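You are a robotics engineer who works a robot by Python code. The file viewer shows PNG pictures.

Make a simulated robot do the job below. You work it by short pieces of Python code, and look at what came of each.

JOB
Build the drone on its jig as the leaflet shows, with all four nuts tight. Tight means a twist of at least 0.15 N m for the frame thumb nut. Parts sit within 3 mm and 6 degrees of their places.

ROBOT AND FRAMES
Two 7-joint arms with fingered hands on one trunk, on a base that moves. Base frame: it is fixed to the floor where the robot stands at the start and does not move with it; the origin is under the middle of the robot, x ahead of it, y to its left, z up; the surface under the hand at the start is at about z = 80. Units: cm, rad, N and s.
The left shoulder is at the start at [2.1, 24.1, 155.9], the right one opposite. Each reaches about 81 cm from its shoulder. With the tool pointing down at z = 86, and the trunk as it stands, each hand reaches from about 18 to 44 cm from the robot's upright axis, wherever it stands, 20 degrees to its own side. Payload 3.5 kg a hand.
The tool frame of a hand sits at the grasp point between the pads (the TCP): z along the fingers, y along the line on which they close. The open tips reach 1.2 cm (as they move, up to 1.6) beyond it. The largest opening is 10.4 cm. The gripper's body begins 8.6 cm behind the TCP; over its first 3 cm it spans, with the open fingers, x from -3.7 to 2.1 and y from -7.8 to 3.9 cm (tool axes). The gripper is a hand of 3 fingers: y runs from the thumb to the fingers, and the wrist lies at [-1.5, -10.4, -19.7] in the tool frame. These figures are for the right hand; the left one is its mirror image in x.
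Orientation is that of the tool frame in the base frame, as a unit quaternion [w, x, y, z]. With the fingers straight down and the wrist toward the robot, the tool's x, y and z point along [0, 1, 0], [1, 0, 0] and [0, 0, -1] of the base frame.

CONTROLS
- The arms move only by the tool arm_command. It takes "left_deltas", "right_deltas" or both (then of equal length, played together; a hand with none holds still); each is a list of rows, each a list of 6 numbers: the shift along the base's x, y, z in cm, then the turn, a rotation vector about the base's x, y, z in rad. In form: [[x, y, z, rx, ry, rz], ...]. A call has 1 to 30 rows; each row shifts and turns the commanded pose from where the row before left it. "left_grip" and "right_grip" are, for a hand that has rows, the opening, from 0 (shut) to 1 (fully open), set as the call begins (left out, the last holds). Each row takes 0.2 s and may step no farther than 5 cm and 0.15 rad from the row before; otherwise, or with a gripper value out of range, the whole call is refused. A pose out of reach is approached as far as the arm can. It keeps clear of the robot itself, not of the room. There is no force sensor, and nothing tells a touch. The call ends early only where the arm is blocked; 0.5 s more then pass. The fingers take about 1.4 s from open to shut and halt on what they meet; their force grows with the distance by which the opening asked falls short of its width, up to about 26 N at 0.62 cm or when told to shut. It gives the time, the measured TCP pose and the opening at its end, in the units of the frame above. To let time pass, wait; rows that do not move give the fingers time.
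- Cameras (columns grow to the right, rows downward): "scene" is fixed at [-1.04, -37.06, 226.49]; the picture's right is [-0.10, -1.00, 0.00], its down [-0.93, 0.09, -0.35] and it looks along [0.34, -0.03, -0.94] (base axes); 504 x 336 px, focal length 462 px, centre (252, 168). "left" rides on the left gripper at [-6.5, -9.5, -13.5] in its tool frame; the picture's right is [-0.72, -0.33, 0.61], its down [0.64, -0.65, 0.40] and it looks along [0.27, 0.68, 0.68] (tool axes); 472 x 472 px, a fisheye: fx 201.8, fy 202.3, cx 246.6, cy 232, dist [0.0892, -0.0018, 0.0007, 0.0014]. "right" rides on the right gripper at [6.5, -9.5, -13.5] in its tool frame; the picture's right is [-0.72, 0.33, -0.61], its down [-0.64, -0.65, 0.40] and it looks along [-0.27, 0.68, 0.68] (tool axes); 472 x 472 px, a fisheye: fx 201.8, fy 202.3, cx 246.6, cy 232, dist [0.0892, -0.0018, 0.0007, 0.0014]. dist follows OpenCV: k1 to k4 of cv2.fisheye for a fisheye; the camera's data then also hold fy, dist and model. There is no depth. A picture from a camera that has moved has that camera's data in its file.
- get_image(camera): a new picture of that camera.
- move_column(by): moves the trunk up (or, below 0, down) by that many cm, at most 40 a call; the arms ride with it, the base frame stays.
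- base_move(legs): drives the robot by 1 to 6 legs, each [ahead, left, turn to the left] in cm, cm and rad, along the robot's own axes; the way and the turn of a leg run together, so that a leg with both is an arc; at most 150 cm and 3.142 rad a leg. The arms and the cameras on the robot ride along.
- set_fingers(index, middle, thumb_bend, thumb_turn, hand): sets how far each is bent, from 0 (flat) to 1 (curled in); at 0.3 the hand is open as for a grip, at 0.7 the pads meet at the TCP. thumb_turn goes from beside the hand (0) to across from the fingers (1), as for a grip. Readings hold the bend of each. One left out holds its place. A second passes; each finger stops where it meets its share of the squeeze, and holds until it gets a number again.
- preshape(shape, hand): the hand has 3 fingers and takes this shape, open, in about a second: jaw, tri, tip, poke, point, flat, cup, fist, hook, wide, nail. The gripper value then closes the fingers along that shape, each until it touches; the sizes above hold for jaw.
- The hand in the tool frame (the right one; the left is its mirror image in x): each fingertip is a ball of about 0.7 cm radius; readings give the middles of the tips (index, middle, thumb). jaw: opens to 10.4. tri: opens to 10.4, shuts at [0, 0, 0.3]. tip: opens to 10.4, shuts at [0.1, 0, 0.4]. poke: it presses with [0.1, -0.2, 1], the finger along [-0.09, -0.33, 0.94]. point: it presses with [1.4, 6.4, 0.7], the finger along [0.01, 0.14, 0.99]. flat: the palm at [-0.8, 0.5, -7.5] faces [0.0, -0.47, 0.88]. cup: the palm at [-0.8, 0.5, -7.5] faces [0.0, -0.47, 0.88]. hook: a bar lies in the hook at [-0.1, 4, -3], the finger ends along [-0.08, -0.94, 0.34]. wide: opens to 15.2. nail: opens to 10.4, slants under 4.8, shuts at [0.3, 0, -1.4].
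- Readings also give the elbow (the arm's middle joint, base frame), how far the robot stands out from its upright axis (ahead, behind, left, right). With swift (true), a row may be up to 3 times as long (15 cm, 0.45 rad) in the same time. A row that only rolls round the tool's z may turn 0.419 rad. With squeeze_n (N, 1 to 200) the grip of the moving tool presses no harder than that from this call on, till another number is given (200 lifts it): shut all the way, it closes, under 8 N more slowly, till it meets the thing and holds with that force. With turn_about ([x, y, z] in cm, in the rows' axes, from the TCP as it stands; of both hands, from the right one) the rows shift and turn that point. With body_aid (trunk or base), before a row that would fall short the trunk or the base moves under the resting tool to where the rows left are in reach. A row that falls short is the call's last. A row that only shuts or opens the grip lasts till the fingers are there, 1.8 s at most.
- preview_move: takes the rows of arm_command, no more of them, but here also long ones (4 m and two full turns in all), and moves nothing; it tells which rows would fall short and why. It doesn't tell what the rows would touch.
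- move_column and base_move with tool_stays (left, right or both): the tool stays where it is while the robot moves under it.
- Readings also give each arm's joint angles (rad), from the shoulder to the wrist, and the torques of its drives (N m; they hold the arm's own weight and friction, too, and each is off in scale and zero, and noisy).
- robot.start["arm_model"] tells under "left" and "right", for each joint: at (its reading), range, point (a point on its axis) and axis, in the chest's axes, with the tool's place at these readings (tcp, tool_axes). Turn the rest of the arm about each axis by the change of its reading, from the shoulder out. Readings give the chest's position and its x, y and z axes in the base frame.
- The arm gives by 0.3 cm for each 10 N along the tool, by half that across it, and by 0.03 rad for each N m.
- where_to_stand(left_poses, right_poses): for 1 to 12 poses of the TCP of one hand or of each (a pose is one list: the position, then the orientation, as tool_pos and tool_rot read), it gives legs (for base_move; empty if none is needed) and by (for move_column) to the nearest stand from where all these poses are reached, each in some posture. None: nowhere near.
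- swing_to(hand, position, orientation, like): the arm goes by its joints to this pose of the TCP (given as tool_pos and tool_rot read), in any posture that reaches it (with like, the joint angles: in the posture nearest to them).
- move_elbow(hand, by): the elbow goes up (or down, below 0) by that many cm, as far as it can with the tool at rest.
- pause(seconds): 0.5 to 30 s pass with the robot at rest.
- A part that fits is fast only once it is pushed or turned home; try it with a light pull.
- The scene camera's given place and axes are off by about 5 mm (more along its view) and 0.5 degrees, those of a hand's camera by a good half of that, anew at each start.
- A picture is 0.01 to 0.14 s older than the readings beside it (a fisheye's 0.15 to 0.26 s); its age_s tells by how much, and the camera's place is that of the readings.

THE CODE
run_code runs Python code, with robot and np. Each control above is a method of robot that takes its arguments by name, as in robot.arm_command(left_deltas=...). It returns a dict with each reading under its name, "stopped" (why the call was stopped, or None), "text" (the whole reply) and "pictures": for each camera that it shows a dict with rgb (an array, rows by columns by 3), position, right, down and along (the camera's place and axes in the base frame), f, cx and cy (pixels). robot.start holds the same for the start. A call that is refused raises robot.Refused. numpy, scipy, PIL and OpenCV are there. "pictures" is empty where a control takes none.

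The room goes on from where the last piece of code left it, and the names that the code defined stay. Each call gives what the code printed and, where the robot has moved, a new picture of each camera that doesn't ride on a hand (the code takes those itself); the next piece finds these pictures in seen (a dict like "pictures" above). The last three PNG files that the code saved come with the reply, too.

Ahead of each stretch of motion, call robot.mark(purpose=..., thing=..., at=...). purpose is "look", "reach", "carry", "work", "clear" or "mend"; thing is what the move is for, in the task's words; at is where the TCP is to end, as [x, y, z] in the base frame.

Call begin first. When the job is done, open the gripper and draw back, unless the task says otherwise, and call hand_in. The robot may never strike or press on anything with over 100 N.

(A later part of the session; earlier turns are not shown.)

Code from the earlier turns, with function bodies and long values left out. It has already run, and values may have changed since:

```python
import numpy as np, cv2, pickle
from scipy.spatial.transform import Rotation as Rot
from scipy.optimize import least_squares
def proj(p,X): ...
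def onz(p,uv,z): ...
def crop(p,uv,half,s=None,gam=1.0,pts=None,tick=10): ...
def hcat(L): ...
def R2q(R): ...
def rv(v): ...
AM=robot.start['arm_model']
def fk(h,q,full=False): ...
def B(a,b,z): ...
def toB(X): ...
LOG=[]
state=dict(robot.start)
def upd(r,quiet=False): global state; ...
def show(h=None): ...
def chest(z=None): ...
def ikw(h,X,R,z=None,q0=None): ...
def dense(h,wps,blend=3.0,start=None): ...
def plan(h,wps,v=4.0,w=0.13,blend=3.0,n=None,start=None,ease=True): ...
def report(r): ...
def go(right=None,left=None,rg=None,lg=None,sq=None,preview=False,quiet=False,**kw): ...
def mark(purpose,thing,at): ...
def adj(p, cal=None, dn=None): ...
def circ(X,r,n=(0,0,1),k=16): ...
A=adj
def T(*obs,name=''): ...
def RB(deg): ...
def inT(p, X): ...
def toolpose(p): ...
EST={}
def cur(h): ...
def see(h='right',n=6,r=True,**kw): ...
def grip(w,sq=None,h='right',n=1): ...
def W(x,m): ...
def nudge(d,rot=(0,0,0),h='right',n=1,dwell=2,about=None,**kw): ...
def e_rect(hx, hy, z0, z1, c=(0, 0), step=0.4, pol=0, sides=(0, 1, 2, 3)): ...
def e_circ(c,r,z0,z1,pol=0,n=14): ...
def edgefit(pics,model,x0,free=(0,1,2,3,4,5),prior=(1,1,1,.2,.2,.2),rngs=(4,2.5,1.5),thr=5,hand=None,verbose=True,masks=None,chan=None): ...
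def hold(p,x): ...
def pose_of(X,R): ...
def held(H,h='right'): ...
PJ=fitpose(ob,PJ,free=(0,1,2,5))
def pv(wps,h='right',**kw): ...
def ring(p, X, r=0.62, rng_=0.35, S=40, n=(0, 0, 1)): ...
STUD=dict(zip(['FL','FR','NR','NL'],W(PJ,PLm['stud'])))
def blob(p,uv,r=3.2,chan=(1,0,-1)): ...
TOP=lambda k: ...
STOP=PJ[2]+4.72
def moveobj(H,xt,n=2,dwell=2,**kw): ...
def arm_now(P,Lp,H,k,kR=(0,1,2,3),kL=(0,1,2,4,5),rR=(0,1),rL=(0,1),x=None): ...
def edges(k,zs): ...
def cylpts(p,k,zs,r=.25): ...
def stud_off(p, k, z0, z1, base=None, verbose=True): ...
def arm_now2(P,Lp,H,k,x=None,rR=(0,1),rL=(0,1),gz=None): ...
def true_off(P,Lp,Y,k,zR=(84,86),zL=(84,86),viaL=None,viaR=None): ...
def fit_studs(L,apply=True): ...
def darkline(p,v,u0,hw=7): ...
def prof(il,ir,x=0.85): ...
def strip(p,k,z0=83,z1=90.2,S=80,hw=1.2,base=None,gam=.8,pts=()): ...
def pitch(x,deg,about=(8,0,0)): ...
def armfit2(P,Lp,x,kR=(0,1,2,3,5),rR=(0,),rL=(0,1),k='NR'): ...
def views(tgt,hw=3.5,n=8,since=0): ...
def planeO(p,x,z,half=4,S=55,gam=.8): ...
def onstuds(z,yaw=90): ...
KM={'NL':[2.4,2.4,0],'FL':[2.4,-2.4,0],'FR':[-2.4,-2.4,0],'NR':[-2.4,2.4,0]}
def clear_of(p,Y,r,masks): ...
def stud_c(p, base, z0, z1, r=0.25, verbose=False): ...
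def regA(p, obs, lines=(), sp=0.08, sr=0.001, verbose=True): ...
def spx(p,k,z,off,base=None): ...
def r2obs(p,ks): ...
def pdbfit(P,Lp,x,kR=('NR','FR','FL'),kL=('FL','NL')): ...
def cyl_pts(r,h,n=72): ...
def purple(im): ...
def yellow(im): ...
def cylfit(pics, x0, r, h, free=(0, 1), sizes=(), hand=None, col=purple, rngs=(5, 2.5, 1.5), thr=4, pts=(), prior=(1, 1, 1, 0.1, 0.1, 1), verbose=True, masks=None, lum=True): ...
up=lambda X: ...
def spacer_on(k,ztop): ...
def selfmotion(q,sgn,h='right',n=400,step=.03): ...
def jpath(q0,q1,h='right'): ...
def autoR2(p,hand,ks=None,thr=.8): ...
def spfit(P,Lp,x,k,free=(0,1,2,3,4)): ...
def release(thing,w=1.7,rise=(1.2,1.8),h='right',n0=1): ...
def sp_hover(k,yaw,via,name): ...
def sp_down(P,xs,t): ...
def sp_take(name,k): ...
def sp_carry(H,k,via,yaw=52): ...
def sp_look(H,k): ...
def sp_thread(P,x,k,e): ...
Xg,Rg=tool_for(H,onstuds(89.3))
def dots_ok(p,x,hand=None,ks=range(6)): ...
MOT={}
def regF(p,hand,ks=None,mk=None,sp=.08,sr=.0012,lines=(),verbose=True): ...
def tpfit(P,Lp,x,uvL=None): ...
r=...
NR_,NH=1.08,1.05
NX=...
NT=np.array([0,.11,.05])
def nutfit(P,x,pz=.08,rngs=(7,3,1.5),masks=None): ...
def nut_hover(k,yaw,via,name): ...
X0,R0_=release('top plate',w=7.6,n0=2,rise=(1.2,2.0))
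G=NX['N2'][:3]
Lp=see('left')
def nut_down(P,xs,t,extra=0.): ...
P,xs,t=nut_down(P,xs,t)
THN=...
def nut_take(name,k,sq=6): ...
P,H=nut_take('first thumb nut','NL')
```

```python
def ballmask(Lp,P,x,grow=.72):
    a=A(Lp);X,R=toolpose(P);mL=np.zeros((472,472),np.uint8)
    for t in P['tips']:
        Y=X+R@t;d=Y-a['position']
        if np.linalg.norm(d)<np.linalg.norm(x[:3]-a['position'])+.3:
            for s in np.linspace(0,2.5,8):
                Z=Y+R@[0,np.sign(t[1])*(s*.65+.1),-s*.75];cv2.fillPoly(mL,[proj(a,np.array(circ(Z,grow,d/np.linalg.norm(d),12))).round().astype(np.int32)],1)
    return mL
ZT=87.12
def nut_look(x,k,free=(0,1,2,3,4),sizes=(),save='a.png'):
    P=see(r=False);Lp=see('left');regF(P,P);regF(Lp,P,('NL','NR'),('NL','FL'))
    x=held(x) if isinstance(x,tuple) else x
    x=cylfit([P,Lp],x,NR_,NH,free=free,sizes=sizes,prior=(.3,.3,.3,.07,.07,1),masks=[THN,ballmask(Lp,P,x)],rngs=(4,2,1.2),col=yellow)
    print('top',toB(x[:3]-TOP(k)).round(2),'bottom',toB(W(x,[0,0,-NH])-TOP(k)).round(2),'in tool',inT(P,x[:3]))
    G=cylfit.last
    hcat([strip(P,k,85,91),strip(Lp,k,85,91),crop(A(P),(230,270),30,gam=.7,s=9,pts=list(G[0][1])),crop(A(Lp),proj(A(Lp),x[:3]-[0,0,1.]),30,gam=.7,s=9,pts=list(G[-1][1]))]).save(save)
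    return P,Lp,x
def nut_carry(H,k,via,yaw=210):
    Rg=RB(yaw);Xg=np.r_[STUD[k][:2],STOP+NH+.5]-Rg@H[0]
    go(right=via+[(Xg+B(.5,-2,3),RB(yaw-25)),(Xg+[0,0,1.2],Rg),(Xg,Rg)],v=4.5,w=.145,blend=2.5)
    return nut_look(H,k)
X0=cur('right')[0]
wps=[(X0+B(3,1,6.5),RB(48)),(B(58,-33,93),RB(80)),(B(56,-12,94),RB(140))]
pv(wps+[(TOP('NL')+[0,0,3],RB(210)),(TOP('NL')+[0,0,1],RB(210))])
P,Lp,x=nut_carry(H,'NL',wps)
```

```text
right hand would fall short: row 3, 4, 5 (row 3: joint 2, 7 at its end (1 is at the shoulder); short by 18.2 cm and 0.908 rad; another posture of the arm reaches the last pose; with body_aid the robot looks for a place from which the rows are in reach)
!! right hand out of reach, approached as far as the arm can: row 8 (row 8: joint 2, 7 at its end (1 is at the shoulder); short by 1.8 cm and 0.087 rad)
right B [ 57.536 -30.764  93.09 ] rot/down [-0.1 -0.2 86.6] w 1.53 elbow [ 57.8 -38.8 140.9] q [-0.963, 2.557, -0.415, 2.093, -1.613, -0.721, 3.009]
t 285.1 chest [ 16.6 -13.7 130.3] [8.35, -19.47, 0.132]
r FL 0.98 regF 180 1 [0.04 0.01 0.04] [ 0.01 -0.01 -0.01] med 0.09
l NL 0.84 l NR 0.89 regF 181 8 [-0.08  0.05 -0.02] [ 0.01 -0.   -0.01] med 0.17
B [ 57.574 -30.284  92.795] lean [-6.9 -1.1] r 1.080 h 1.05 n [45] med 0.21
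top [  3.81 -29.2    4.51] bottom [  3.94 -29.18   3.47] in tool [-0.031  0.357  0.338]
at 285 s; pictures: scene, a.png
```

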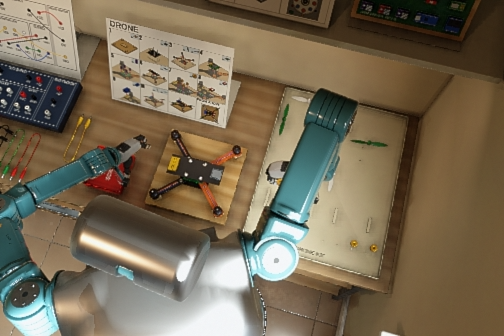

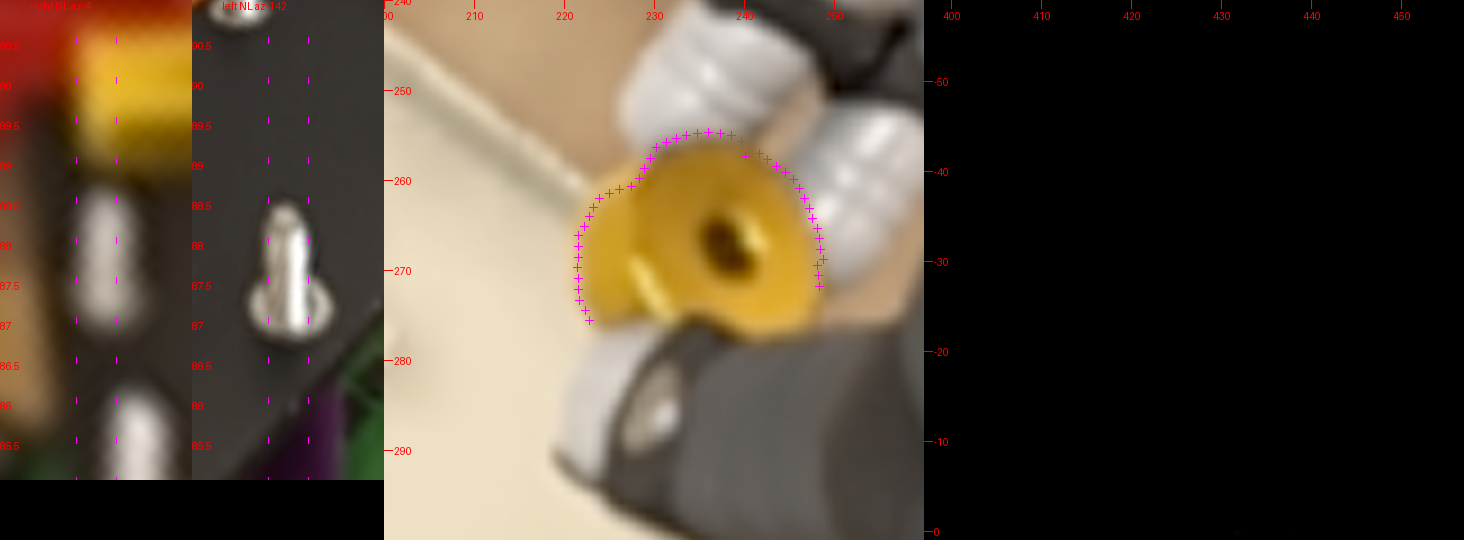

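```python
def okpath(wps,h='right',verbose=False,**kw):
    rows=plan(h,wps,**kw)
    if len(rows)>30:
        k=int(np.ceil(len(rows)/30));out=[]
        for i in range(0,len(rows),k):
            g=rows[i:i+k];R=np.eye(3)
            for r_ in g:R=rv(r_[3:])@R
            out.append([float(v) for v in np.r_[np.sum([r_[:3] for r_ in g],0),Rot.from_matrix(R).as_rotvec()]])
        rows=out
    t=robot.preview_move(**{h+'_deltas':rows})['text'];ok='every row is in reach' in t
    if verbose or not ok:print(len(rows),[l[:170] for l in t.split('\n') if 'reach' in l or 'short' in l])
    return ok
S=TOP('NL')
tail=[(S+[0,0,4],RB(120)),(S+[0,0,3],RB(210)),(S+[0,0,1],RB(210))]
for nm,w in (('a',[(B(60,-34,92),RB(40)),(B(56,-10,93),RB(45))]),('b',[(B(62,-38,92),RB(25)),(B(56,-10,93),RB(45))]),('c',[(B(56,-42,90),RB(35)),(B(62,-30,92),RB(20)),(B(56,-10,93),RB(45))]),('d',[(B(60,-20,93),RB(40)),(B(56,-8,93),RB(30))]),('e',[(B(70,-35,92),RB(50)),(B(60,-10,93),RB(60))])):
    print(nm,okpath(w+tail,v=4.5,w=.145,blend=2.5))
qb,e,el=ikw('right',B(56,-8,99),RB(120),q0=[.5,.4,-.8,1.8,1.2,-1.4,-.8]);print(qb,e);jpath(state['right_joint angles'],qb)
```

```text
17 ['right hand would fall short: row 6, 7, 8, 9, 10, 11, 12, 13, 14, 15, 16, 17 (row 6: joint 1, 2 at its end (1 is at the shoulder); short by 6.2 cm and 0.087 rad; another p']
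a False
18 ['right hand would fall short: row 7, 8, 9, 10, 11, 12, 13, 14, 15, 16, 17, 18 (row 7: joint 1, 2 at its end (1 is at the shoulder); short by 4.3 cm and 0.052 rad; another ']
b False
18 ['right hand would fall short: row 7, 8, 9, 10, 11, 12, 13, 14, 15, 16, 17, 18 (row 7: joint 1, 2 at its end (1 is at the shoulder); short by 4.6 cm and 0.087 rad; another ']
c False
17 ['right hand would fall short: row 4, 5, 6, 7, 8, 9, 10, 11, 12, 13, 14, 15, 16, 17 (row 4: joint 1, 2 at its end (1 is at the shoulder); short by 3.2 cm and 0.052 rad; ano']
d False
16 ['right hand would fall short: row 1, 2, 3, 6, 7, 8, 9, 10, 11, 12, 13, 14, 15, 16 (row 1: joint 2, 7 at its end (1 is at the shoulder); short by 3.5 cm and 0.157 rad; anot']
e False
[ 0.666  0.649 -0.65   1.88   1.375 -1.468 -0.783] 0.0018155370506199085
0.00 tcp [ 57. -31.  93.] tilt 0 elbow [ 58. -39. 141.] wrist [ 58. -41. 113.] cam [ 50. -40. 107.]
0.12 tcp [ 69. -32.  98.] tilt 27 elbow [ 55. -46. 142.] wrist [ 59. -44. 114.] cam [ 55. -40. 105.]
0.25 tcp [ 77. -39. 103.] tilt 47 elbow [ 51. -53. 140.] wrist [ 59. -45. 114.] cam [ 60. -41. 105.]
0.38 tcp [ 79. -47. 103.] tilt 55 elbow [ 48. -57. 135.] wrist [ 59. -45. 113.] cam [ 62. -43. 103.]
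0.50 tcp [ 77. -50.  99.] tilt 52 elbow [ 46. -59. 129.] wrist [ 60. -43. 111.] cam [ 61. -42. 101.]
0.62 tcp [ 72. -46.  93.] tilt 43 elbow [ 46. -58. 123.] wrist [ 61. -38. 110.] cam [ 59. -37. 100.]
0.75 tcp [ 68. -35.  89.] tilt 34 elbow [ 47. -55. 117.] wrist [ 62. -32. 111.] cam [ 56. -30. 102.]
0.88 tcp [ 63. -21.  91.] tilt 20 elbow [ 49. -49. 112.] wrist [ 63. -24. 113.] cam [ 55. -25. 107.]
1.00 tcp [56. -8. 99.] tilt 0 elbow [ 52. -41. 111.] wrist [ 63. -16. 119.] cam [ 55. -19. 112.]
at 285 s; pictures: scene
```

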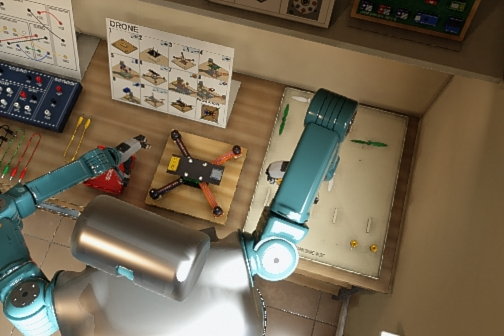

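```python
for s in(1,-1):
    o=selfmotion(state['right_joint angles'],s,n=330)
    if not o[8][2]:print(s);[print(*x) for x in o[::15]]
```

```text
at 285 s; pictures: none, as the robot has not moved
```

```python
for s in(1,-1):
    o=selfmotion(state['right_joint angles'],s,n=200)
    print(s);[print(*x) for x in o[::20]]
for X,y in((B(60,-16,100),120),(B(58,-10,102),150),(B(58,-12,102),60)):
    qb,e,el=ikw('right',X,RB(y),q0=[.5,.4,-.8,1.8,1.2,-1.4,-.8] if y>100 else [.5,.5,-.9,2,.3,-1.3,.6]);print(toB(X),y,qb.round(2),e);jpath(state['right_joint angles'],qb)
```

```text
1
[-0.95  2.54 -0.41  2.09 -1.62 -0.7   3.01] [ 58. -39. 141.] False
[-0.8   2.24 -0.3   2.09 -1.92 -0.36  3.15] [ 55. -48. 140.] True
[-0.72  2.07 -0.26  2.09 -2.34 -0.21  3.49] [ 53. -52. 138.] True
[-0.67  2.   -0.24  2.09 -2.78 -0.16  3.89] [ 52. -53. 137.] True
[-0.64  1.94 -0.24  2.09 -3.21 -0.15  4.3 ] [ 51. -55. 136.] True
[-0.6   1.88 -0.24  2.09 -3.64 -0.17  4.7 ] [ 50. -56. 135.] True
[-0.5   1.79 -0.26  2.09 -4.08 -0.24  5.09] [ 49. -57. 134.] True
[-0.18  1.66 -0.49  2.09 -4.37 -0.36  5.32] [ 47. -59. 131.] True
[ 0.25  1.62 -0.89  2.09 -4.43 -0.41  5.36] [ 46. -60. 130.] True
[ 0.68  1.61 -1.31  2.09 -4.46 -0.44  5.38] [ 46. -60. 129.] True
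-1
[-0.97  2.57 -0.42  2.09 -1.6  -0.74  3.01] [ 58. -39. 141.] False
[-1.17  2.9  -0.59  2.09 -1.42 -1.13  3.04] [ 59. -29. 138.] True
[-1.4   3.17 -0.81  2.09 -1.25 -1.51  3.13] [ 57. -21. 132.] True
[-1.67  3.38 -1.07  2.09 -1.05 -1.84  3.28] [ 54. -16. 124.] True
[-1.97  3.48 -1.36  2.09 -0.8  -2.1   3.49] [ 49. -15. 117.] True
[-2.25  3.5  -1.63  2.09 -0.49 -2.27  3.77] [ 45. -16. 111.] True
[-2.5   3.46 -1.87  2.09 -0.14 -2.35  4.1 ] [ 42. -20. 106.] True
[-2.72  3.37 -2.09  2.09  0.23 -2.34  4.45] [ 38. -24. 103.] True
[-2.93  3.22 -2.29  2.09  0.59 -2.23  4.78] [ 35. -30. 101.] True
[-3.14  3.   -2.48  2.09  0.9  -2.01  5.06] [ 33. -39. 100.] True
[ 60. -16. 100.] 120 [ 0.6   0.86 -0.52  1.86  1.56 -1.49 -0.97] 0.0019294596638168723
0.00 tcp [ 57. -31.  93.] tilt 0 elbow [ 58. -39. 141.] wrist [ 58. -41. 113.] cam [ 50. -40. 107.]
0.12 tcp [ 70. -32.  98.] tilt 29 elbow [ 55. -46. 142.] wrist [ 59. -43. 114.] cam [ 56. -40. 106.]
0.25 tcp [ 78. -38. 104.] tilt 50 elbow [ 52. -52. 141.] wrist [ 60. -45. 115.] cam [ 61. -41. 105.]
0.38 tcp [ 81. -47. 106.] tilt 59 elbow [ 49. -56. 137.] wrist [ 60. -45. 115.] cam [ 64. -43. 105.]
0.50 tcp [ 79. -52. 103.] tilt 58 elbow [ 47. -59. 132.] wrist [ 61. -43. 114.] cam [ 63. -44. 104.]
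0.62 tcp [ 74. -51.  97.] tilt 50 elbow [ 46. -59. 126.] wrist [ 63. -41. 113.] cam [ 61. -41. 103.]
0.75 tcp [ 69. -42.  93.] tilt 40 elbow [ 47. -57. 121.] wrist [ 64. -36. 114.] cam [ 58. -36. 106.]
0.88 tcp [ 65. -29.  94.] tilt 24 elbow [ 49. -53. 116.] wrist [ 66. -31. 116.] cam [ 58. -32. 110.]
1.00 tcp [ 60. -16. 100.] tilt 0 elbow [ 51. -47. 114.] wrist [ 67. -24. 120.] cam [ 59. -27. 113.]
[ 58. -10. 102.] 150 [ 0.92  0.63 -0.79  1.64  1.66 -1.72 -1.27] 0.005380691155609947
0.00 tcp [ 57. -31.  93.] tilt 0 elbow [ 58. -39. 141.] wrist [ 58. -41. 113.] cam [ 50. -40. 107.]
0.12 tcp [ 72. -33. 100.] tilt 33 elbow [ 55. -47. 142.] wrist [ 60. -45. 115.] cam [ 57. -41. 106.]
0.25 tcp [ 81. -43. 106.] tilt 57 elbow [ 51. -53. 140.] wrist [ 60. -47. 115.] cam [ 63. -44. 105.]
0.38 tcp [ 82. -53. 107.] tilt 66 elbow [ 48. -58. 136.] wrist [ 61. -47. 113.] cam [ 65. -47. 104.]
0.50 tcp [ 77. -58. 101.] tilt 63 elbow [ 46. -59. 129.] wrist [ 62. -45. 112.] cam [ 64. -46. 102.]
0.62 tcp [ 72. -52.  94.] tilt 56 elbow [ 47. -58. 122.] wrist [ 64. -40. 110.] cam [ 61. -41. 101.]
0.75 tcp [ 68. -39.  90.] tilt 46 elbow [ 49. -53. 117.] wrist [ 67. -32. 111.] cam [ 59. -33. 104.]
0.88 tcp [ 64. -24.  93.] tilt 27 elbow [ 52. -46. 114.] wrist [ 68. -23. 115.] cam [ 60. -27. 110.]
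1.00 tcp [ 58. -10. 102.] tilt 0 elbow [ 56. -38. 115.] wrist [ 68. -14. 122.] cam [ 63. -20. 115.]
[ 58. -12. 102.] 60 [ 0.56  0.91 -0.66  2.32  0.8  -1.33  0.48] 0.002778425667643105
0.00 tcp [ 57. -31.  93.] tilt 0 elbow [ 58. -39. 141.] wrist [ 58. -41. 113.] cam [ 50. -40. 107.]
0.12 tcp [ 65. -31.  97.] tilt 20 elbow [ 55. -45. 142.] wrist [ 58. -43. 114.] cam [ 53. -39. 106.]
0.25 tcp [ 71. -33. 101.] tilt 34 elbow [ 52. -51. 141.] wrist [ 57. -44. 114.] cam [ 55. -38. 106.]
0.38 tcp [ 74. -37. 103.] tilt 41 elbow [ 49. -56. 138.] wrist [ 56. -43. 114.] cam [ 57. -37. 106.]
0.50 tcp [ 75. -38. 102.] tilt 39 elbow [ 47. -59. 133.] wrist [ 55. -40. 113.] cam [ 58. -34. 106.]
0.62 tcp [ 73. -36. 100.] tilt 30 elbow [ 46. -59. 127.] wrist [ 55. -37. 114.] cam [ 57. -31. 106.]
0.75 tcp [ 69. -30.  98.] tilt 19 elbow [ 47. -58. 122.] wrist [ 55. -32. 115.] cam [ 55. -26. 107.]
0.88 tcp [ 64. -21.  98.] tilt 8 elbow [ 48. -54. 117.] wrist [ 55. -27. 118.] cam [ 52. -20. 110.]
1.00 tcp [ 58. -12. 102.] tilt 0 elbow [ 51. -48. 114.] wrist [ 54. -22. 122.] cam [ 48. -17. 115.]
at 285 s; pictures: none, as the robot has not moved
```

```python
Xs=B(58,-13,100);qb,e,el=ikw('right',Xs,RB(70),q0=[.5,.5,-.9,2,.3,-1.3,.6]);print(qb)
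mark('mend','first thumb nut: unwind the arm on the way to the stud',Xs)
r=upd(robot.swing_to(hand='right',position=[float(v) for v in Xs],orientation=R2q(RB(70)),like=[float(v) for v in qb]));report(r);show('right')
P=see(r=False);crop(A(P),(235,268),40,gam=.8,s=9).save('b.png')
Rg=RB(210);Xg=np.r_[STUD['NL'][:2],STOP+NH+.5]-Rg@H[0]
wps=[(Xg+B(1,-4,5),RB(140)),(Xg+[0,0,1.2],Rg),(Xg,Rg)]
if state['right_width']>1 and okpath(wps,v=4.5,w=.145,blend=2.5):
    mark('carry','first thumb nut onto its stud',Xg)
    go(right=wps,v=4.5,w=.145,blend=2.5);P,Lp,x=nut_look(H,'NL')
```

```text
[ 0.54   0.998 -0.702  2.261  0.93  -1.15   0.259]
Traceback (most recent call last):
  File "code203", line 3, in <module>
    r=upd(robot.swing_to(hand='right',position=[float(v) for v in Xs],orientation=R2q(RB(70)),like=[float(v) for v in qb]));report(r);show('right')
          ~~~~~~~~~~~~~~^^^^^^^^^^^^^^^^^^^^^^^^^^^^^^^^^^^^^^^^^^^^^^^^^^^^^^^^^^^^^^^^^^^^^^^^^^^^^^^^^^^^^^^^^^^^^^^^^^
Refused: it found no way there; nothing moved
at 285 s; pictures: scene
```

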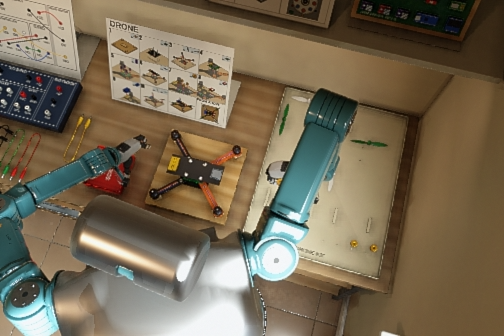

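```python
def jdev(q0,q1,h='right'):
    c,C=chest();T_=[];E_=[];tl=[]
    for t in np.linspace(0,1,15):
        q=np.array(q0)*(1-t)+np.array(q1)*t;p,R,Pj,_=fk(h,q,True);T_.append(toB(c+C@p));E_.append(toB(c+C@Pj[3]));tl.append(np.degrees(np.arccos(np.clip(-(C@R)[2,2],-1,1))))
    T_=np.array(T_);d=T_[-1]-T_[0];s=np.clip((T_-T_[0])@d/(d@d+1e-9),0,1);return np.linalg.norm(T_-T_[0]-s[:,None]*d,axis=1).max(),T_[:,2].min(),np.array(E_)[:,1].min(),max(tl)
cand=[]
for X in(B(58,-13,98),B(62,-18,98),B(66,-22,97),B(60,-25,97),B(58,-8,98)):
    for y in(0,20,40,60):
        for q0 in([.5,.5,-.9,2,.3,-1.3,.6],[.3,1.,-.9,2,.0,-1.,1.2],[.5,.6,-1.2,2,-.2,-1.3,1.5]):
            q,e,el=ikw('right',X,RB(y),q0=q0)
            if e<.1:cand.append((jdev(state['right_joint angles'],q),X,y,q))
cand.sort(key=lambda c:c[0][0])
for c in cand[:10]:print(np.round(c[0],1),toB(c[1]),c[2],c[3].round(2))
```

```text
[ 13.9  93.1 -59.3  28. ] [ 60. -25.  97.] 40 [-0.03  1.41 -0.42  2.39  0.57 -0.9   0.93]
[ 16.6  93.1 -59.2  30.4] [ 60. -25.  97.] 60 [ 0.11  1.51 -0.56  2.28  0.92 -0.62  0.4 ]
[ 17.   93.1 -59.5  29.1] [ 60. -25.  97.] 40 [ 0.38  1.48 -0.87  2.39  0.53 -0.85  1.03]
[ 18.8  93.1 -59.4  40.8] [ 58. -13.  98.] 40 [ 0.41  0.82 -0.68  2.35  0.44 -1.45  0.8 ]
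[ 19.   93.1 -59.9  30.2] [ 60. -25.  97.] 40 [ 0.65  1.49 -1.15  2.39  0.52 -0.84  1.06]
[ 19.3  93.1 -59.4  38.2] [ 58. -13.  98.] 40 [ 0.61  0.95 -0.94  2.35  0.47 -1.37  0.97]
[ 19.3  93.1 -59.5  46. ] [ 58. -13.  98.] 20 [ 0.39  0.65 -0.7   2.35  0.19 -1.74  1.03]
[ 19.4  93.1 -59.6  32.4] [ 60. -25.  97.] 60 [ 0.46  1.53 -0.92  2.28  0.91 -0.6   0.44]
[ 19.6  93.1 -59.3  38.5] [ 58. -13.  98.] 60 [ 0.46  0.95 -0.7   2.28  0.72 -1.19  0.46]
[ 19.6  93.1 -59.5  36.7] [ 58. -13.  98.] 40 [ 0.77  1.   -1.12  2.35  0.49 -1.32  1.07]
at 285 s; pictures: none, as the robot has not moved
```

```python
done=False
for c in [cand[i] for i in(0,1,3,2)]:
    try:
        mark('mend','first thumb nut: unwind the arm on the way to the stud',c[1])
        r=upd(robot.swing_to(hand='right',position=[float(v) for v in c[1]],orientation=R2q(RB(c[2])),like=[float(v) for v in c[3]]));report(r);show('right');done=True;break
    except robot.Refused as e:print(toB(c[1]),c[2],e)
if done:
    P=see(r=False);crop(A(P),(235,268),40,gam=.8,s=9).save('b.png')
    Rg=RB(210);Xg=np.r_[STUD['NL'][:2],STOP+NH+.5]-Rg@H[0]
    wps=[(Xg+B(3,-9,5),RB(80)),(Xg+[0,0,3],RB(160)),(Xg+[0,0,1.2],Rg),(Xg,Rg)]
    if state['right_width']>1 and okpath(wps,v=4.5,w=.145,blend=2.5):
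        mark('carry','first thumb nut onto its stud',Xg)
        go(right=wps,v=4.5,w=.145,blend=2.5);P,Lp,x=nut_look(H,'NL')
```

```text
[ 60. -25.  97.] 40 it found no way there; nothing moved
[ 60. -25.  97.] 60 it found no way there; nothing moved
[ 58. -13.  98.] 40 it found no way there; nothing moved
[ 60. -25.  97.] 40 it found no way there; nothing moved
at 285 s; pictures: scene
```

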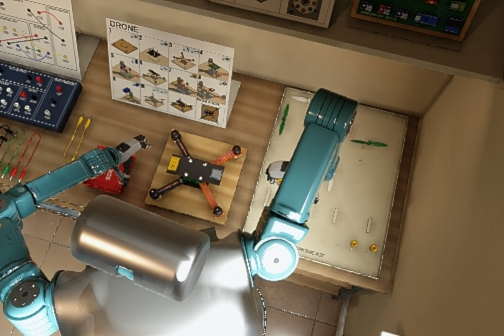

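```python
def follow(q,wps,h='right'):
    PP,RR=dense(h,wps,0);c,C=chest();lo,hi=np.array(AM[h]['range']).T;q=np.array(q,float)
    for X,R in list(zip(PP,RR))[::3]+[(PP[-1],RR[-1])]:
        for _ in range(2):
            p,Rt,Pj,Aj=fk(h,q,True);J=np.r_[np.cross(Aj,p-Pj).T/30,Aj.T];e=np.r_[(C.T@(X-c)-p)/30,Rot.from_matrix(C.T@R@Rt.T).as_rotvec()];q=q+np.linalg.pinv(J,1e-3)@e
    return q
for X,y in((B(58,-33,92),20),(B(60,-33,92),40),(B(66,-33,92),20),(B(60,-28,92),0)):
    q=follow(state['right_joint angles'],[(X,RB(y))]);print(toB(X),y,q.round(2),okpath([(X,RB(y))]))
    for s in(1,-1):
        o=selfmotion(q,s,n=300)
        if o[10][1][2]<o[0][1][2] and o[10][1][1]<o[0][1][1]:[print('   ',*x) for x in o[::25]]
```

```text
[ 58. -33.  92.] 20 [-1.04  2.43 -0.27  2.39 -0.36 -1.05  2.8 ] True
    [-1.03  2.41 -0.27  2.39 -0.36 -1.04  2.78] [ 58. -42. 138.] False
    [-0.86  1.98 -0.19  2.39 -0.19 -0.91  2.23] [ 53. -53. 135.] False
    [-0.5   1.67 -0.38  2.39 -0.01 -0.87  1.79] [ 47. -59. 130.] False
    [ 0.04  1.62 -0.89  2.39  0.02 -0.87  1.7 ] [ 46. -60. 129.] False
    [ 0.57  1.61 -1.41  2.39  0.04 -0.87  1.67] [ 45. -60. 129.] False
    [ 1.11  1.61 -1.94  2.39  0.05 -0.87  1.64] [ 45. -60. 129.] False
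    [ 1.64  1.63 -2.46  2.39  0.06 -0.88  1.6 ] [ 44. -60. 128.] False
    [ 2.16  1.76 -2.91  2.39  0.14 -0.89  1.41] [ 42. -61. 126.] True
    [ 2.4   2.16 -2.93  2.39  0.32 -0.99  0.88] [ 34. -61. 117.] True
    [ 2.57  2.61 -2.81  2.39  0.42 -1.18  0.35] [ 26. -55. 108.] True
    [ 2.78  3.05 -2.63  2.39  0.4  -1.39 -0.14] [ 23. -43. 102.] True
    [ 3.06  3.43 -2.37  2.39  0.29 -1.56 -0.61] [ 24. -30. 101.] True
[ 60. -33.  92.] 40 [-0.98  2.45 -0.38  2.24 -0.76 -0.84  2.85] True
[ 66. -33.  92.] 20 [-1.    2.55 -0.29  2.14 -0.42 -0.79  3.03] True
    [-1.    2.54 -0.29  2.14 -0.41 -0.78  3.01] [ 58. -38. 140.] False
    [-0.89  2.18 -0.13  2.14 -0.16 -0.67  2.44] [ 55. -48. 138.] False
    [-0.86  1.85  0.05  2.14  0.13 -0.66  1.86] [ 51. -55. 133.] False
    [-1.18  1.65  0.5   2.14  0.3  -0.71  1.51] [ 48. -58. 129.] True
    [-1.7   1.61  1.04  2.14  0.32 -0.72  1.45] [ 47. -59. 128.] True
    [-2.22  1.61  1.58  2.14  0.34 -0.73  1.41] [ 47. -59. 128.] True
    [-2.74  1.62  2.11  2.14  0.35 -0.74  1.38] [ 46. -59. 127.] True
    [-3.26  1.65  2.65  2.14  0.38 -0.76  1.31] [ 46. -59. 126.] True
    [-3.57  1.89  3.12  2.14  0.48 -0.86  0.99] [ 42. -60. 121.] True
    [-3.5   2.33  3.34  2.14  0.54 -1.1   0.49] [ 36. -56. 111.] True
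    [-3.33  2.78  3.55  2.14  0.46 -1.35  0.02] [ 32. -47. 103.] True
    [-3.1   3.18  3.8   2.14  0.29 -1.53 -0.45] [ 32. -34. 100.] True
[ 60. -28.  92.] 0 [-1.12  2.63  0.02  2.36  0.2  -1.12  2.95] True
    [-1.12  2.61  0.03  2.36  0.2  -1.12  2.93] [ 59. -35. 137.] True
    [-1.23  2.18  0.33  2.36  0.25 -1.23  2.43] [ 57. -46. 133.] True
    [-1.59  1.92  0.82  2.36  0.24 -1.31  2.1 ] [ 54. -52. 127.] True
    [-2.07  1.84  1.36  2.36  0.23 -1.35  1.92] [ 51. -55. 124.] True
    [-2.57  1.85  1.9   2.36  0.21 -1.38  1.78] [ 49. -56. 121.] True
    [-3.04  1.95  2.44  2.36  0.18 -1.41  1.59] [ 45. -57. 118.] True
    [-3.35  2.26  2.89  2.36  0.11 -1.47  1.22] [ 39. -55. 111.] True
    [-3.41  2.73  3.17  2.36 -0.01 -1.5   0.72] [ 30. -48. 103.] True
    [-3.35  3.2   3.4   2.36 -0.13 -1.46  0.21] [ 25. -36. 100.] True
    [-3.16  3.63  3.69  2.36 -0.21 -1.37 -0.28] [ 24. -23. 103.] True
    [-2.82  3.92  4.1   2.36 -0.25 -1.28 -0.71] [ 27. -13. 108.] True
    [-2.39  4.03  4.58  2.36 -0.24 -1.2  -1.05] [ 31.  -8. 114.] True
at 285 s; pictures: scene
```

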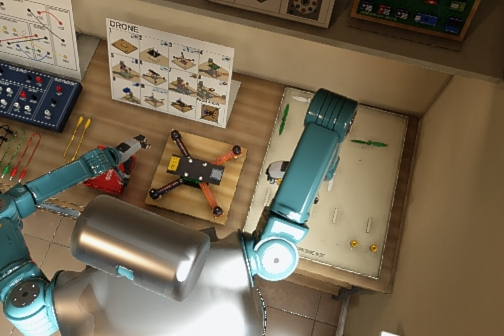

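```python
import itertools,time,io,contextlib
def okq(wps,h='right',**kw):
    with contextlib.redirect_stdout(io.StringIO()):return okpath(wps,h,**kw)
Rg=RB(210);Xg=np.r_[STUD['NL'][:2],STOP+NH+.5]-Rg@H[0]
tail=[(Xg+B(3,-9,4),RB(45)),(Xg+[0,0,3],RB(130)),(Xg+[0,0,1.2],Rg),(Xg,Rg)]
t0=time.time();res=[]
for a,b,z,y in itertools.product((48,56,66,76),(-44,-54),(87,),(0,25)):
    for m in(B(62,-32,90),):
        w=[(B(a,b,z),RB(y)),(m,RB(25))]
        res.append((a,b,z,y,okq(w+tail,v=4.5,w=.145,blend=2.5)))
print([r_[:4] for r_ in res if r_[4]],time.time()-t0)
```

```text
[(48, -44, 87, 0), (56, -54, 87, 25)] 7.337745904922485
at 285 s; pictures: scene
```

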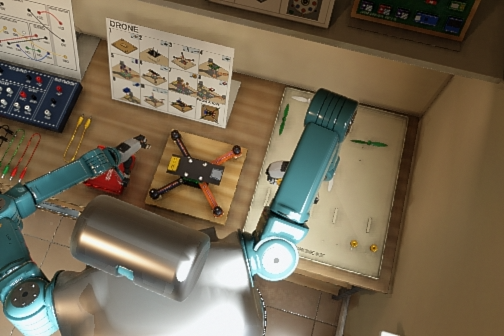

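```python
q=np.array(state['right_joint angles'])
for q2 in(1.5,1.55,1.57,1.6,1.65):
    q[1]=q2;_,_,Pj,Aj=fk('right',q,True);print(q2,np.degrees(np.arccos(abs(Aj[0]@Aj[2]))).round(1),end='; ')
c,C=chest();print('axis1',toB(C@Aj[0]),'shoulder',toB(c+C@Pj[1]))
for a in(59,60,61,62,63,64):
    X=B(a,-33,92);q=follow(state['right_joint angles'],[(X,RB(20))])
    for s in(1,-1):
        o=selfmotion(q,s,n=140)
        if o[10][1][2]<o[0][1][2] and o[10][1][1]<o[0][1][1]:print(a,min(x_[0][1] for x_ in o),o[70][0],o[-1][0],o[-1][1])
```

```text
1.5 4.1; 1.55 1.2; 1.57 0.0; 1.6 1.7; 1.65 4.5; axis1 [ 0.477 -0.879  0.   ] shoulder [ 29.796 -33.875 130.214]
60 1.59 [-0.18  1.61 -0.62  2.33  0.1  -0.83  1.65] [ 1.3   1.6  -2.07  2.33  0.12 -0.83  1.59] [ 45. -60. 128.]
61 1.58 [-0.25  1.6  -0.52  2.3   0.14 -0.81  1.61] [ 1.22  1.59 -1.97  2.3   0.16 -0.81  1.56] [ 46. -60. 128.]
at 285 s; pictures: none, as the robot has not moved
```

```python
w=[(B(62.3,-33,92),RB(20))]
if okpath(w,v=4.5,w=.145):
    mark('mend','first thumb nut: unwind the arm on the way to the stud',w[0][0]);go(right=w,v=4.5,w=.145,dwell=0)
    for s in(1,-1):
        o=selfmotion(state['right_joint angles'],s,n=200);print(s,min(x_[0][1] for x_ in o));[print('  ',*x_) for x_ in o[::25]]
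```

```text
right B [ 62.214 -33.296  91.9  ] rot/down [-0.   0.2 20. ] w 1.66 elbow [ 55.  -49.3 137.4] q [-0.892, 2.15, -0.178, 2.262, -0.209, -0.791, 2.435]
t 288.0 chest [ 16.6 -13.7 130.3] [8.36, -19.46, 0.132]
1 2.17
   [-0.9   2.17 -0.18  2.26 -0.22 -0.79  2.46] [ 55. -49. 137.] False
   [-1.04  2.57 -0.32  2.26 -0.41 -0.94  3.01] [ 58. -38. 139.] False
   [-1.23  2.98 -0.5   2.26 -0.48 -1.15  3.52] [ 58. -26. 136.] True
   [-1.51  3.36 -0.78  2.26 -0.43 -1.37  3.99] [ 54. -16. 129.] True
   [-1.88  3.6  -1.14  2.26 -0.3  -1.54  4.41] [ 47. -12. 119.] True
   [-2.3   3.69 -1.57  2.26 -0.14 -1.63  4.81] [ 41. -13. 111.] True
   [-2.72  3.61 -1.99  2.26  0.05 -1.64  5.22] [ 34. -19. 104.] True
   [-3.09  3.37 -2.35  2.26  0.24 -1.58  5.66] [ 29. -28. 100.] True
-1 1.58
   [-0.89  2.13 -0.17  2.26 -0.2  -0.79  2.41] [ 55. -49. 137.] False
   [-0.76  1.76 -0.08  2.26  0.06 -0.76  1.84] [ 49. -57. 132.] False
   [-0.33  1.59 -0.41  2.26  0.18 -0.78  1.56] [ 46. -59. 129.] False
   [ 0.21  1.58 -0.94  2.26  0.19 -0.78  1.55] [ 46. -59. 128.] False
   [ 0.74  1.58 -1.47  2.26  0.19 -0.78  1.54] [ 46. -59. 128.] False
   [ 1.27  1.58 -2.    2.26  0.19 -0.79  1.54] [ 46. -60. 128.] False
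   [ 1.8   1.58 -2.53  2.26  0.2  -0.79  1.53] [ 46. -60. 128.] False
   [ 2.33  1.63 -3.03  2.26  0.23 -0.8   1.45] [ 45. -60. 127.] True
at 288 s; pictures: scene
```

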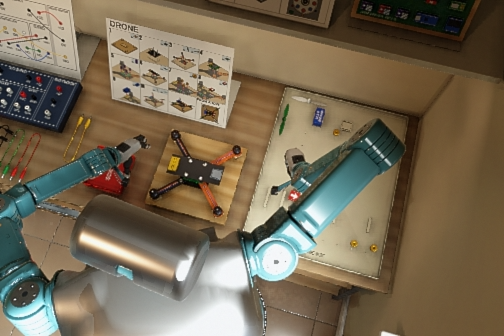

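```python
ok=okpath(tail,v=4.5,w=.145,blend=2.5)
if not ok:
    r=upd(robot.move_elbow(hand='right',by=-12));report(r);show('right')
    ok=okpath(tail,v=4.5,w=.145,blend=2.5)
print(ok)
```

```text
True
at 288 s; pictures: scene
```

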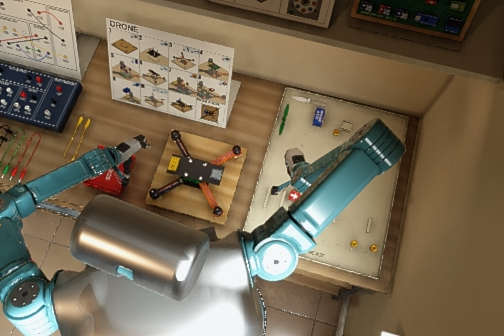

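```python
print(len(plan('right',tail,v=4.5,w=.145,blend=2.5)))
mark('carry','first thumb nut onto its stud',Xg)
r=go(right=tail,v=4.5,w=.145,blend=2.5)
if np.linalg.norm(cur('right')[0]-Xg)<1:P,Lp,x=nut_look(H,'NL')
```

```text
28
right B [53.765 -0.849 89.84 ] rot/down [  -0.6    0.  -149.9] w 1.5 elbow [ 52.9 -19.8 116.6] q [1.141, 0.04, -1.381, 0.846, 1.552, -1.834, -2.346]
t 295.2 chest [ 16.5 -13.7 130.3] [8.36, -19.46, 0.132]
r FL 0.85 regF 182 6 [ 0.04  0.06 -0.1 ] [ 0.01 -0.   -0.04] med 0.10
l NL 0.89 l NR 0.94 regF 183 9 [-0.03  0.08 -0.09] [ 0.    0.01 -0.04] med 0.15
B [53.866 -0.875 89.915] lean [-4.3 -1.3] r 1.080 h 1.05 n [47, 57] med 0.24
top [0.1  0.21 1.63] bottom [0.18 0.23 0.59] in tool [ 0.105  0.014 -0.247]
at 295 s; pictures: scene, a.png
```

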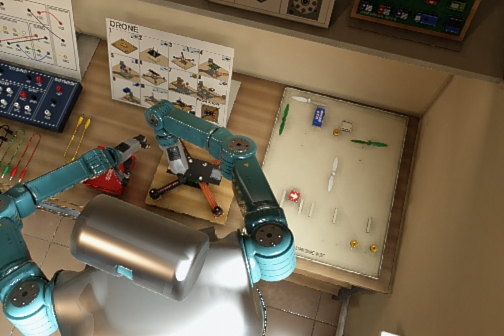

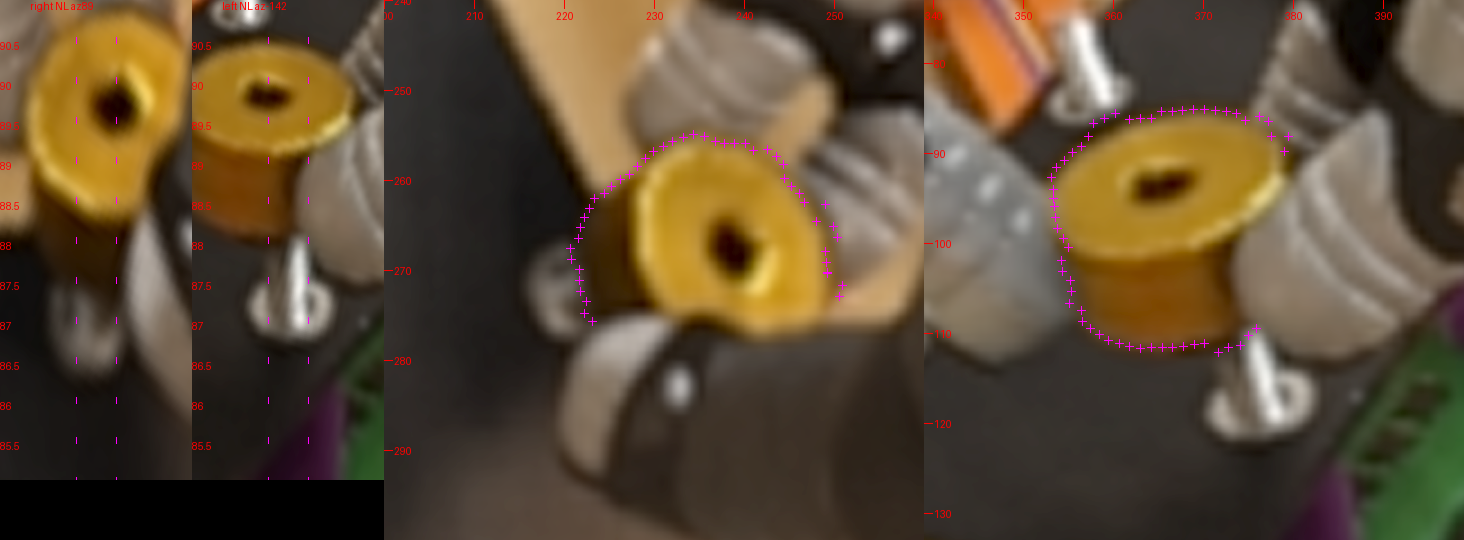

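```python
def nut_hole(P,Lp,x):
    u1=ring(P,x[:3],.5,rng_=.3);u2=ring(Lp,x[:3],.6,rng_=.3)
    b1=blob(P,u1,4,(-1,-1,0));b2=blob(Lp,u2,4,(-1,-1,0));return b1,b2
def nut_fit2(P,Lp,x,k,sizes=(),pr=.03):
    b1,b2=nut_hole(P,Lp,x);X=T((P,b1),(Lp,b2),name='bore');R=toolpose(P)[1];x0=pose_of(X,R@np.diag([1.,-1,-1]));x0[5]=0
    x=cylfit([P,Lp],x0,NR_,NH,free=(0,1,2,3,4),sizes=sizes,prior=(.3,.3,.3,pr,pr,1),masks=[THN,ballmask(Lp,P,x)],rngs=(2,1.2),col=yellow,pts=[(P,[0,0,-.04],b1),(Lp,[0,0,-.04],b2)])
    print('top',toB(x[:3]-TOP(k)).round(2),'bottom',toB(W(x,[0,0,-NH])-TOP(k)).round(2),'in tool',inT(P,x[:3]));return x
x=nut_fit2(P,Lp,x,'NL',sizes=(0,1));x=nut_fit2(P,Lp,x,'NL')
for k in STUD:
    Y=np.r_[STUD[k][:2],ZT];print(k,toB(onz(A(Lp),ring(Lp,Y,.6),ZT)-Y).round(2),'%.2f'%ring.score,toB(onz(A(P),ring(P,Y,.6),ZT)-Y).round(2),'%.2f'%ring.score)
hcat([crop(A(P),(200,270),70,gam=.6,s=5,pts=[TOP(k) for k in STUD]),crop(A(Lp),proj(A(Lp),PJ[:3]+[0,0,4]),50,gam=.6,s=7,pts=[TOP(k) for k in STUD])]).save('a.png')
```

```text
bore [53.922 -0.864 89.831] [[-0.0, 0.1], [0.0, -0.0]]
B [53.874 -0.887 89.94 ] lean [-3.5 -2.4] r 1.047 h 1.12 n [43, 56] med 0.18
top [0.11 0.2  1.66] bottom [0.18 0.24 0.61] in tool [ 0.119  0.013 -0.273]
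bore [53.922 -0.864 89.831] [[-0.0, 0.1], [0.0, -0.0]]
B [53.902 -0.861 89.918] lean [-1.8 -0.6] r 1.080 h 1.05 n [45, 57] med 0.26
top [0.14 0.22 1.64] bottom [0.17 0.24 0.59] in tool [ 0.11  -0.024 -0.251]
FL [ 0.17 -0.31  0.  ] 0.89 [-0.05 -0.01  0.  ] 0.47
FR [ 0.1  -0.34  0.  ] 0.83 [0.08 0.01 0.  ] 0.55
NR [0.25 0.19 0.  ] 0.58 [-0.23 -0.38  0.  ] 0.43
NL [ 0.08 -0.34  0.  ] 0.57 [ 0.2  -0.14  0.  ] 0.59
at 295 s; pictures: a.png
```

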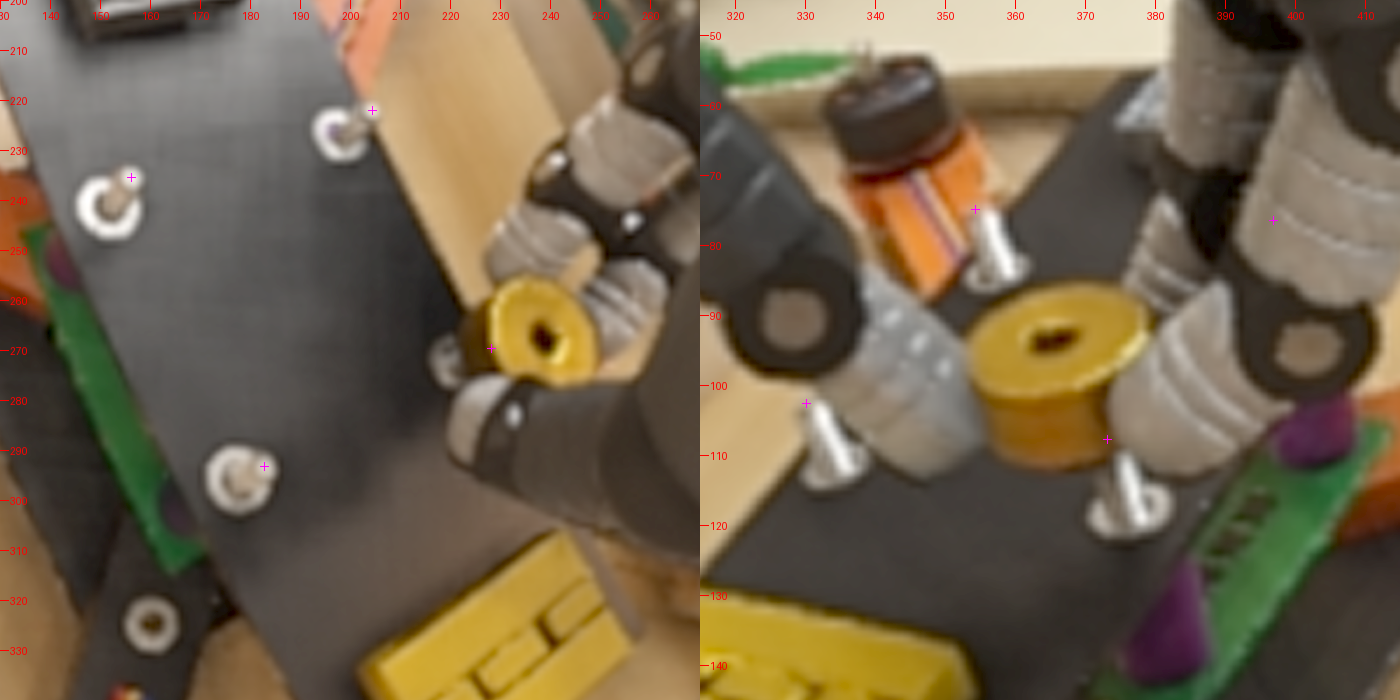

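```python
NR_,NH=1.06,1.1
H=hold(P,x);nudge(B(-.14,-.24,-.3))
P,Lp,x=nut_look(H,'NL');x=nut_fit2(P,Lp,x,'NL')
```

```text
regF 184 0 [0. 0. 0.] [0. 0. 0.] med 0.00
l NL 0.83 l NR 0.93 regF 185 9 [-0.02  0.09 -0.09] [ 0.    0.01 -0.03] med 0.13
B [53.561 -0.974 89.76 ] lean [-3.7 -3.7] r 1.060 h 1.10 n [35, 56] med 0.21
top [-0.2   0.11  1.48] bottom [-0.13  0.18  0.38] in tool [ 0.027 -0.053 -0.25 ]
bore [53.619 -0.966 89.672] [[-0.2, 0.7], [0.5, -0.5]]
B [53.585 -0.974 89.75 ] lean [-2.  -2.4] r 1.060 h 1.10 n [34, 55] med 0.21
top [-0.18  0.11  1.47] bottom [-0.14  0.16  0.37] in tool [ 0.039 -0.075 -0.241]
at 296 s; pictures: scene, a.png
```

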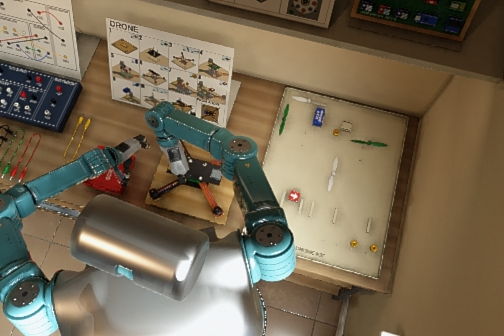

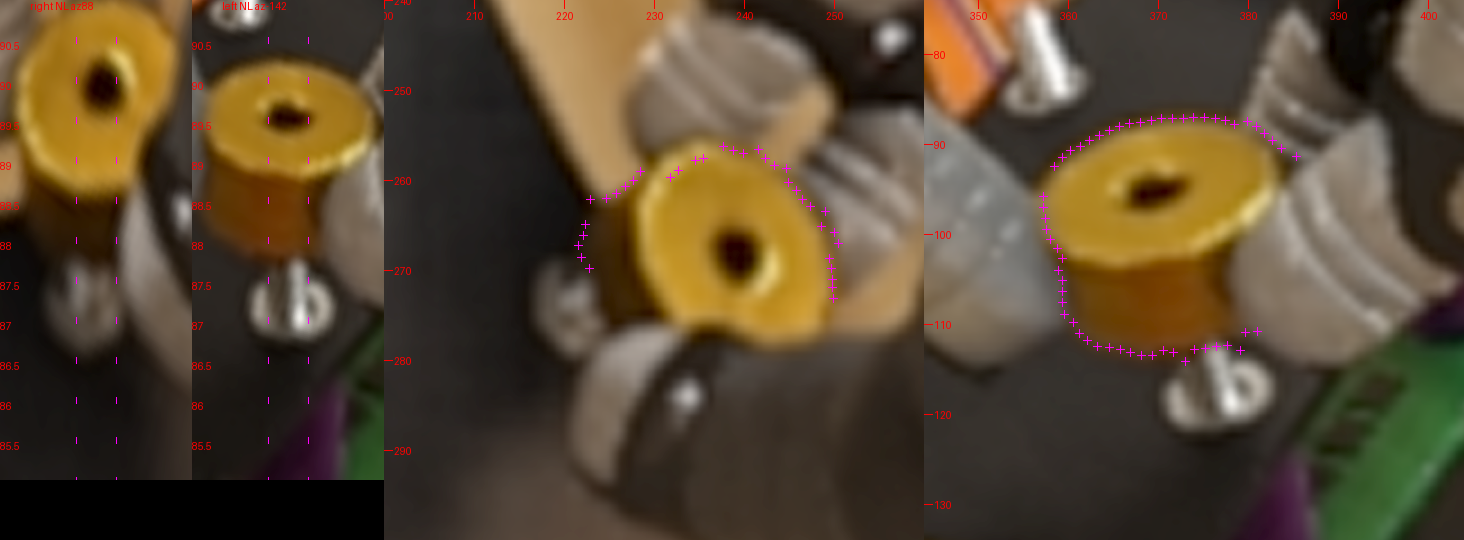

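```python
def ETP(ks):
    L=e_rect(8.62,3.22,-.3,0,step=.5)
    for k in ks:L+=e_circ(KM[k][:2],.53,0,0,-1,20)
    return L
def nutmask(p,X,r=1.35,h=1.4):
    m=np.zeros((472,472),np.uint8);uv=proj(A(p),W(up(X),cyl_pts(r,h,16)));cv2.fillConvexPoly(m,cv2.convexHull(uv.round().astype(np.int32)),1);return m
def boxmask(p,x,lo,hi):
    m=np.zeros((472,472),np.uint8);C=np.array([[i,j,k] for i in np.linspace(lo[0],hi[0],4) for j in np.linspace(lo[1],hi[1],4) for k in(lo[2],hi[2])]);uv=proj(A(p),W(x,C));cv2.fillConvexPoly(m,cv2.convexHull(uv.round().astype(np.int32)),1);return m
xTP=onstuds(ZT);NUTS={}
def tpmask(p,extra=()):
    m=boxmask(p,xTP,(5.8,-2.4,0),(8.7,2.4,.9))|boxmask(p,xTP,(-8.9,-1.8,0),(-5.2,1.8,.9))
    for X in list(NUTS.values())+list(extra):m=m|nutmask(p,X)
    return m
P0,L0_=LOG[182],LOG[183];Xn=B(53.9,-.86,89.95)
xTP=edgefit([P0,L0_],ETP(('FL','FR','NR','NL')),xTP,free=(0,1,2,5),hand=P0,masks=[tpmask(P0,[Xn]),tpmask(L0_,[Xn])],rngs=(3,2,1.5),prior=(.2,.2,.2,.01,.01,.02))
def regT(p,hand,extra=(),ks=None,mk=None,verbose=True,sp=.1,sr=.0015):
    p['dn']=p.get('dn',np.zeros(6)) if p['cam']=='left' else np.zeros(6)
    for rg in(4,2.5,1.5):
        edgefit([p],ETP([k for k in KM if k not in NUTS]),xTP,free=(0,),prior=(1e-3,)*6,hand=hand,masks=[tpmask(p,extra)],rngs=(rg,),verbose=False)
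        if not edgefit.last:break
        _,Pm,U,N=edgefit.last[0];Y=W(xTP,Pm);o=[]
        if rg<4:
            with contextlib.redirect_stdout(io.StringIO()):o=autoR2(p,hand,ks,.75)
            for k in (STUD if mk is None else mk):o+=[(W(MOT[k],m),u) for _,m,u in dots_ok(p,MOT[k],hand)]
        def res(d):
            a=adj(p,dn=d);return np.concatenate([((proj(a,Y)-U)*N).sum(1)/.5]+[(proj(a,Z)-u)/.3 for Z,u in o]+[d[:3]/sp,d[3:]/sr])
        s=least_squares(res,p['dn'],loss='cauchy',f_scale=max(1,rg/1.5));p['dn']=s.x
    if p['cam']=='right':EST['right']=(state['time_s'],*toolpose(p))
    if verbose:print('regT',p['i'],len(Y),len(o),toB(p['dn'][:3]).round(2),np.degrees(p['dn'][3:]).round(2),'med %.2f'%(.5*np.median(abs(res(s.x)[:len(Y)]))))
    regT.U=U
regT(P,P,[x[:3]]);U1=regT.U;regT(Lp,P,[x[:3]],('NL','NR'),('NL','FL'));U2=regT.U
x=nut_fit2(P,Lp,x,'NL')
hcat([crop(A(P),(200,270),80,gam=.6,s=4.4,pts=[TOP(k) for k in STUD]+list(U1)),crop(A(Lp),proj(A(Lp),PJ[:3]+[0,0,4]),60,gam=.6,s=5.8,pts=[TOP(k) for k in STUD]+list(U2))]).save('a.png')
```

```text
B [56.183 -3.524 87.164] tilt [0. 0.] yaw 90.61 n [111, 58] med 0.23
regT 184 108 8 [ 0.13  0.04 -0.06] [ 0.03 -0.02  0.27] med 0.31
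regT 185 54 9 [-0.02  0.09 -0.09] [ 0.    0.02 -0.04] med 0.18
bore [53.687 -0.973 89.608] [[0.0, -0.0], [-0.0, 0.0]]
B [53.626 -1.018 89.706] lean [-4.6 -3.3] r 1.060 h 1.10 n [43, 56] med 0.28
top [-0.14  0.07  1.43] bottom [-0.05  0.13  0.33] in tool [ 0.066  0.039 -0.254]
at 296 s; pictures: a.png
```

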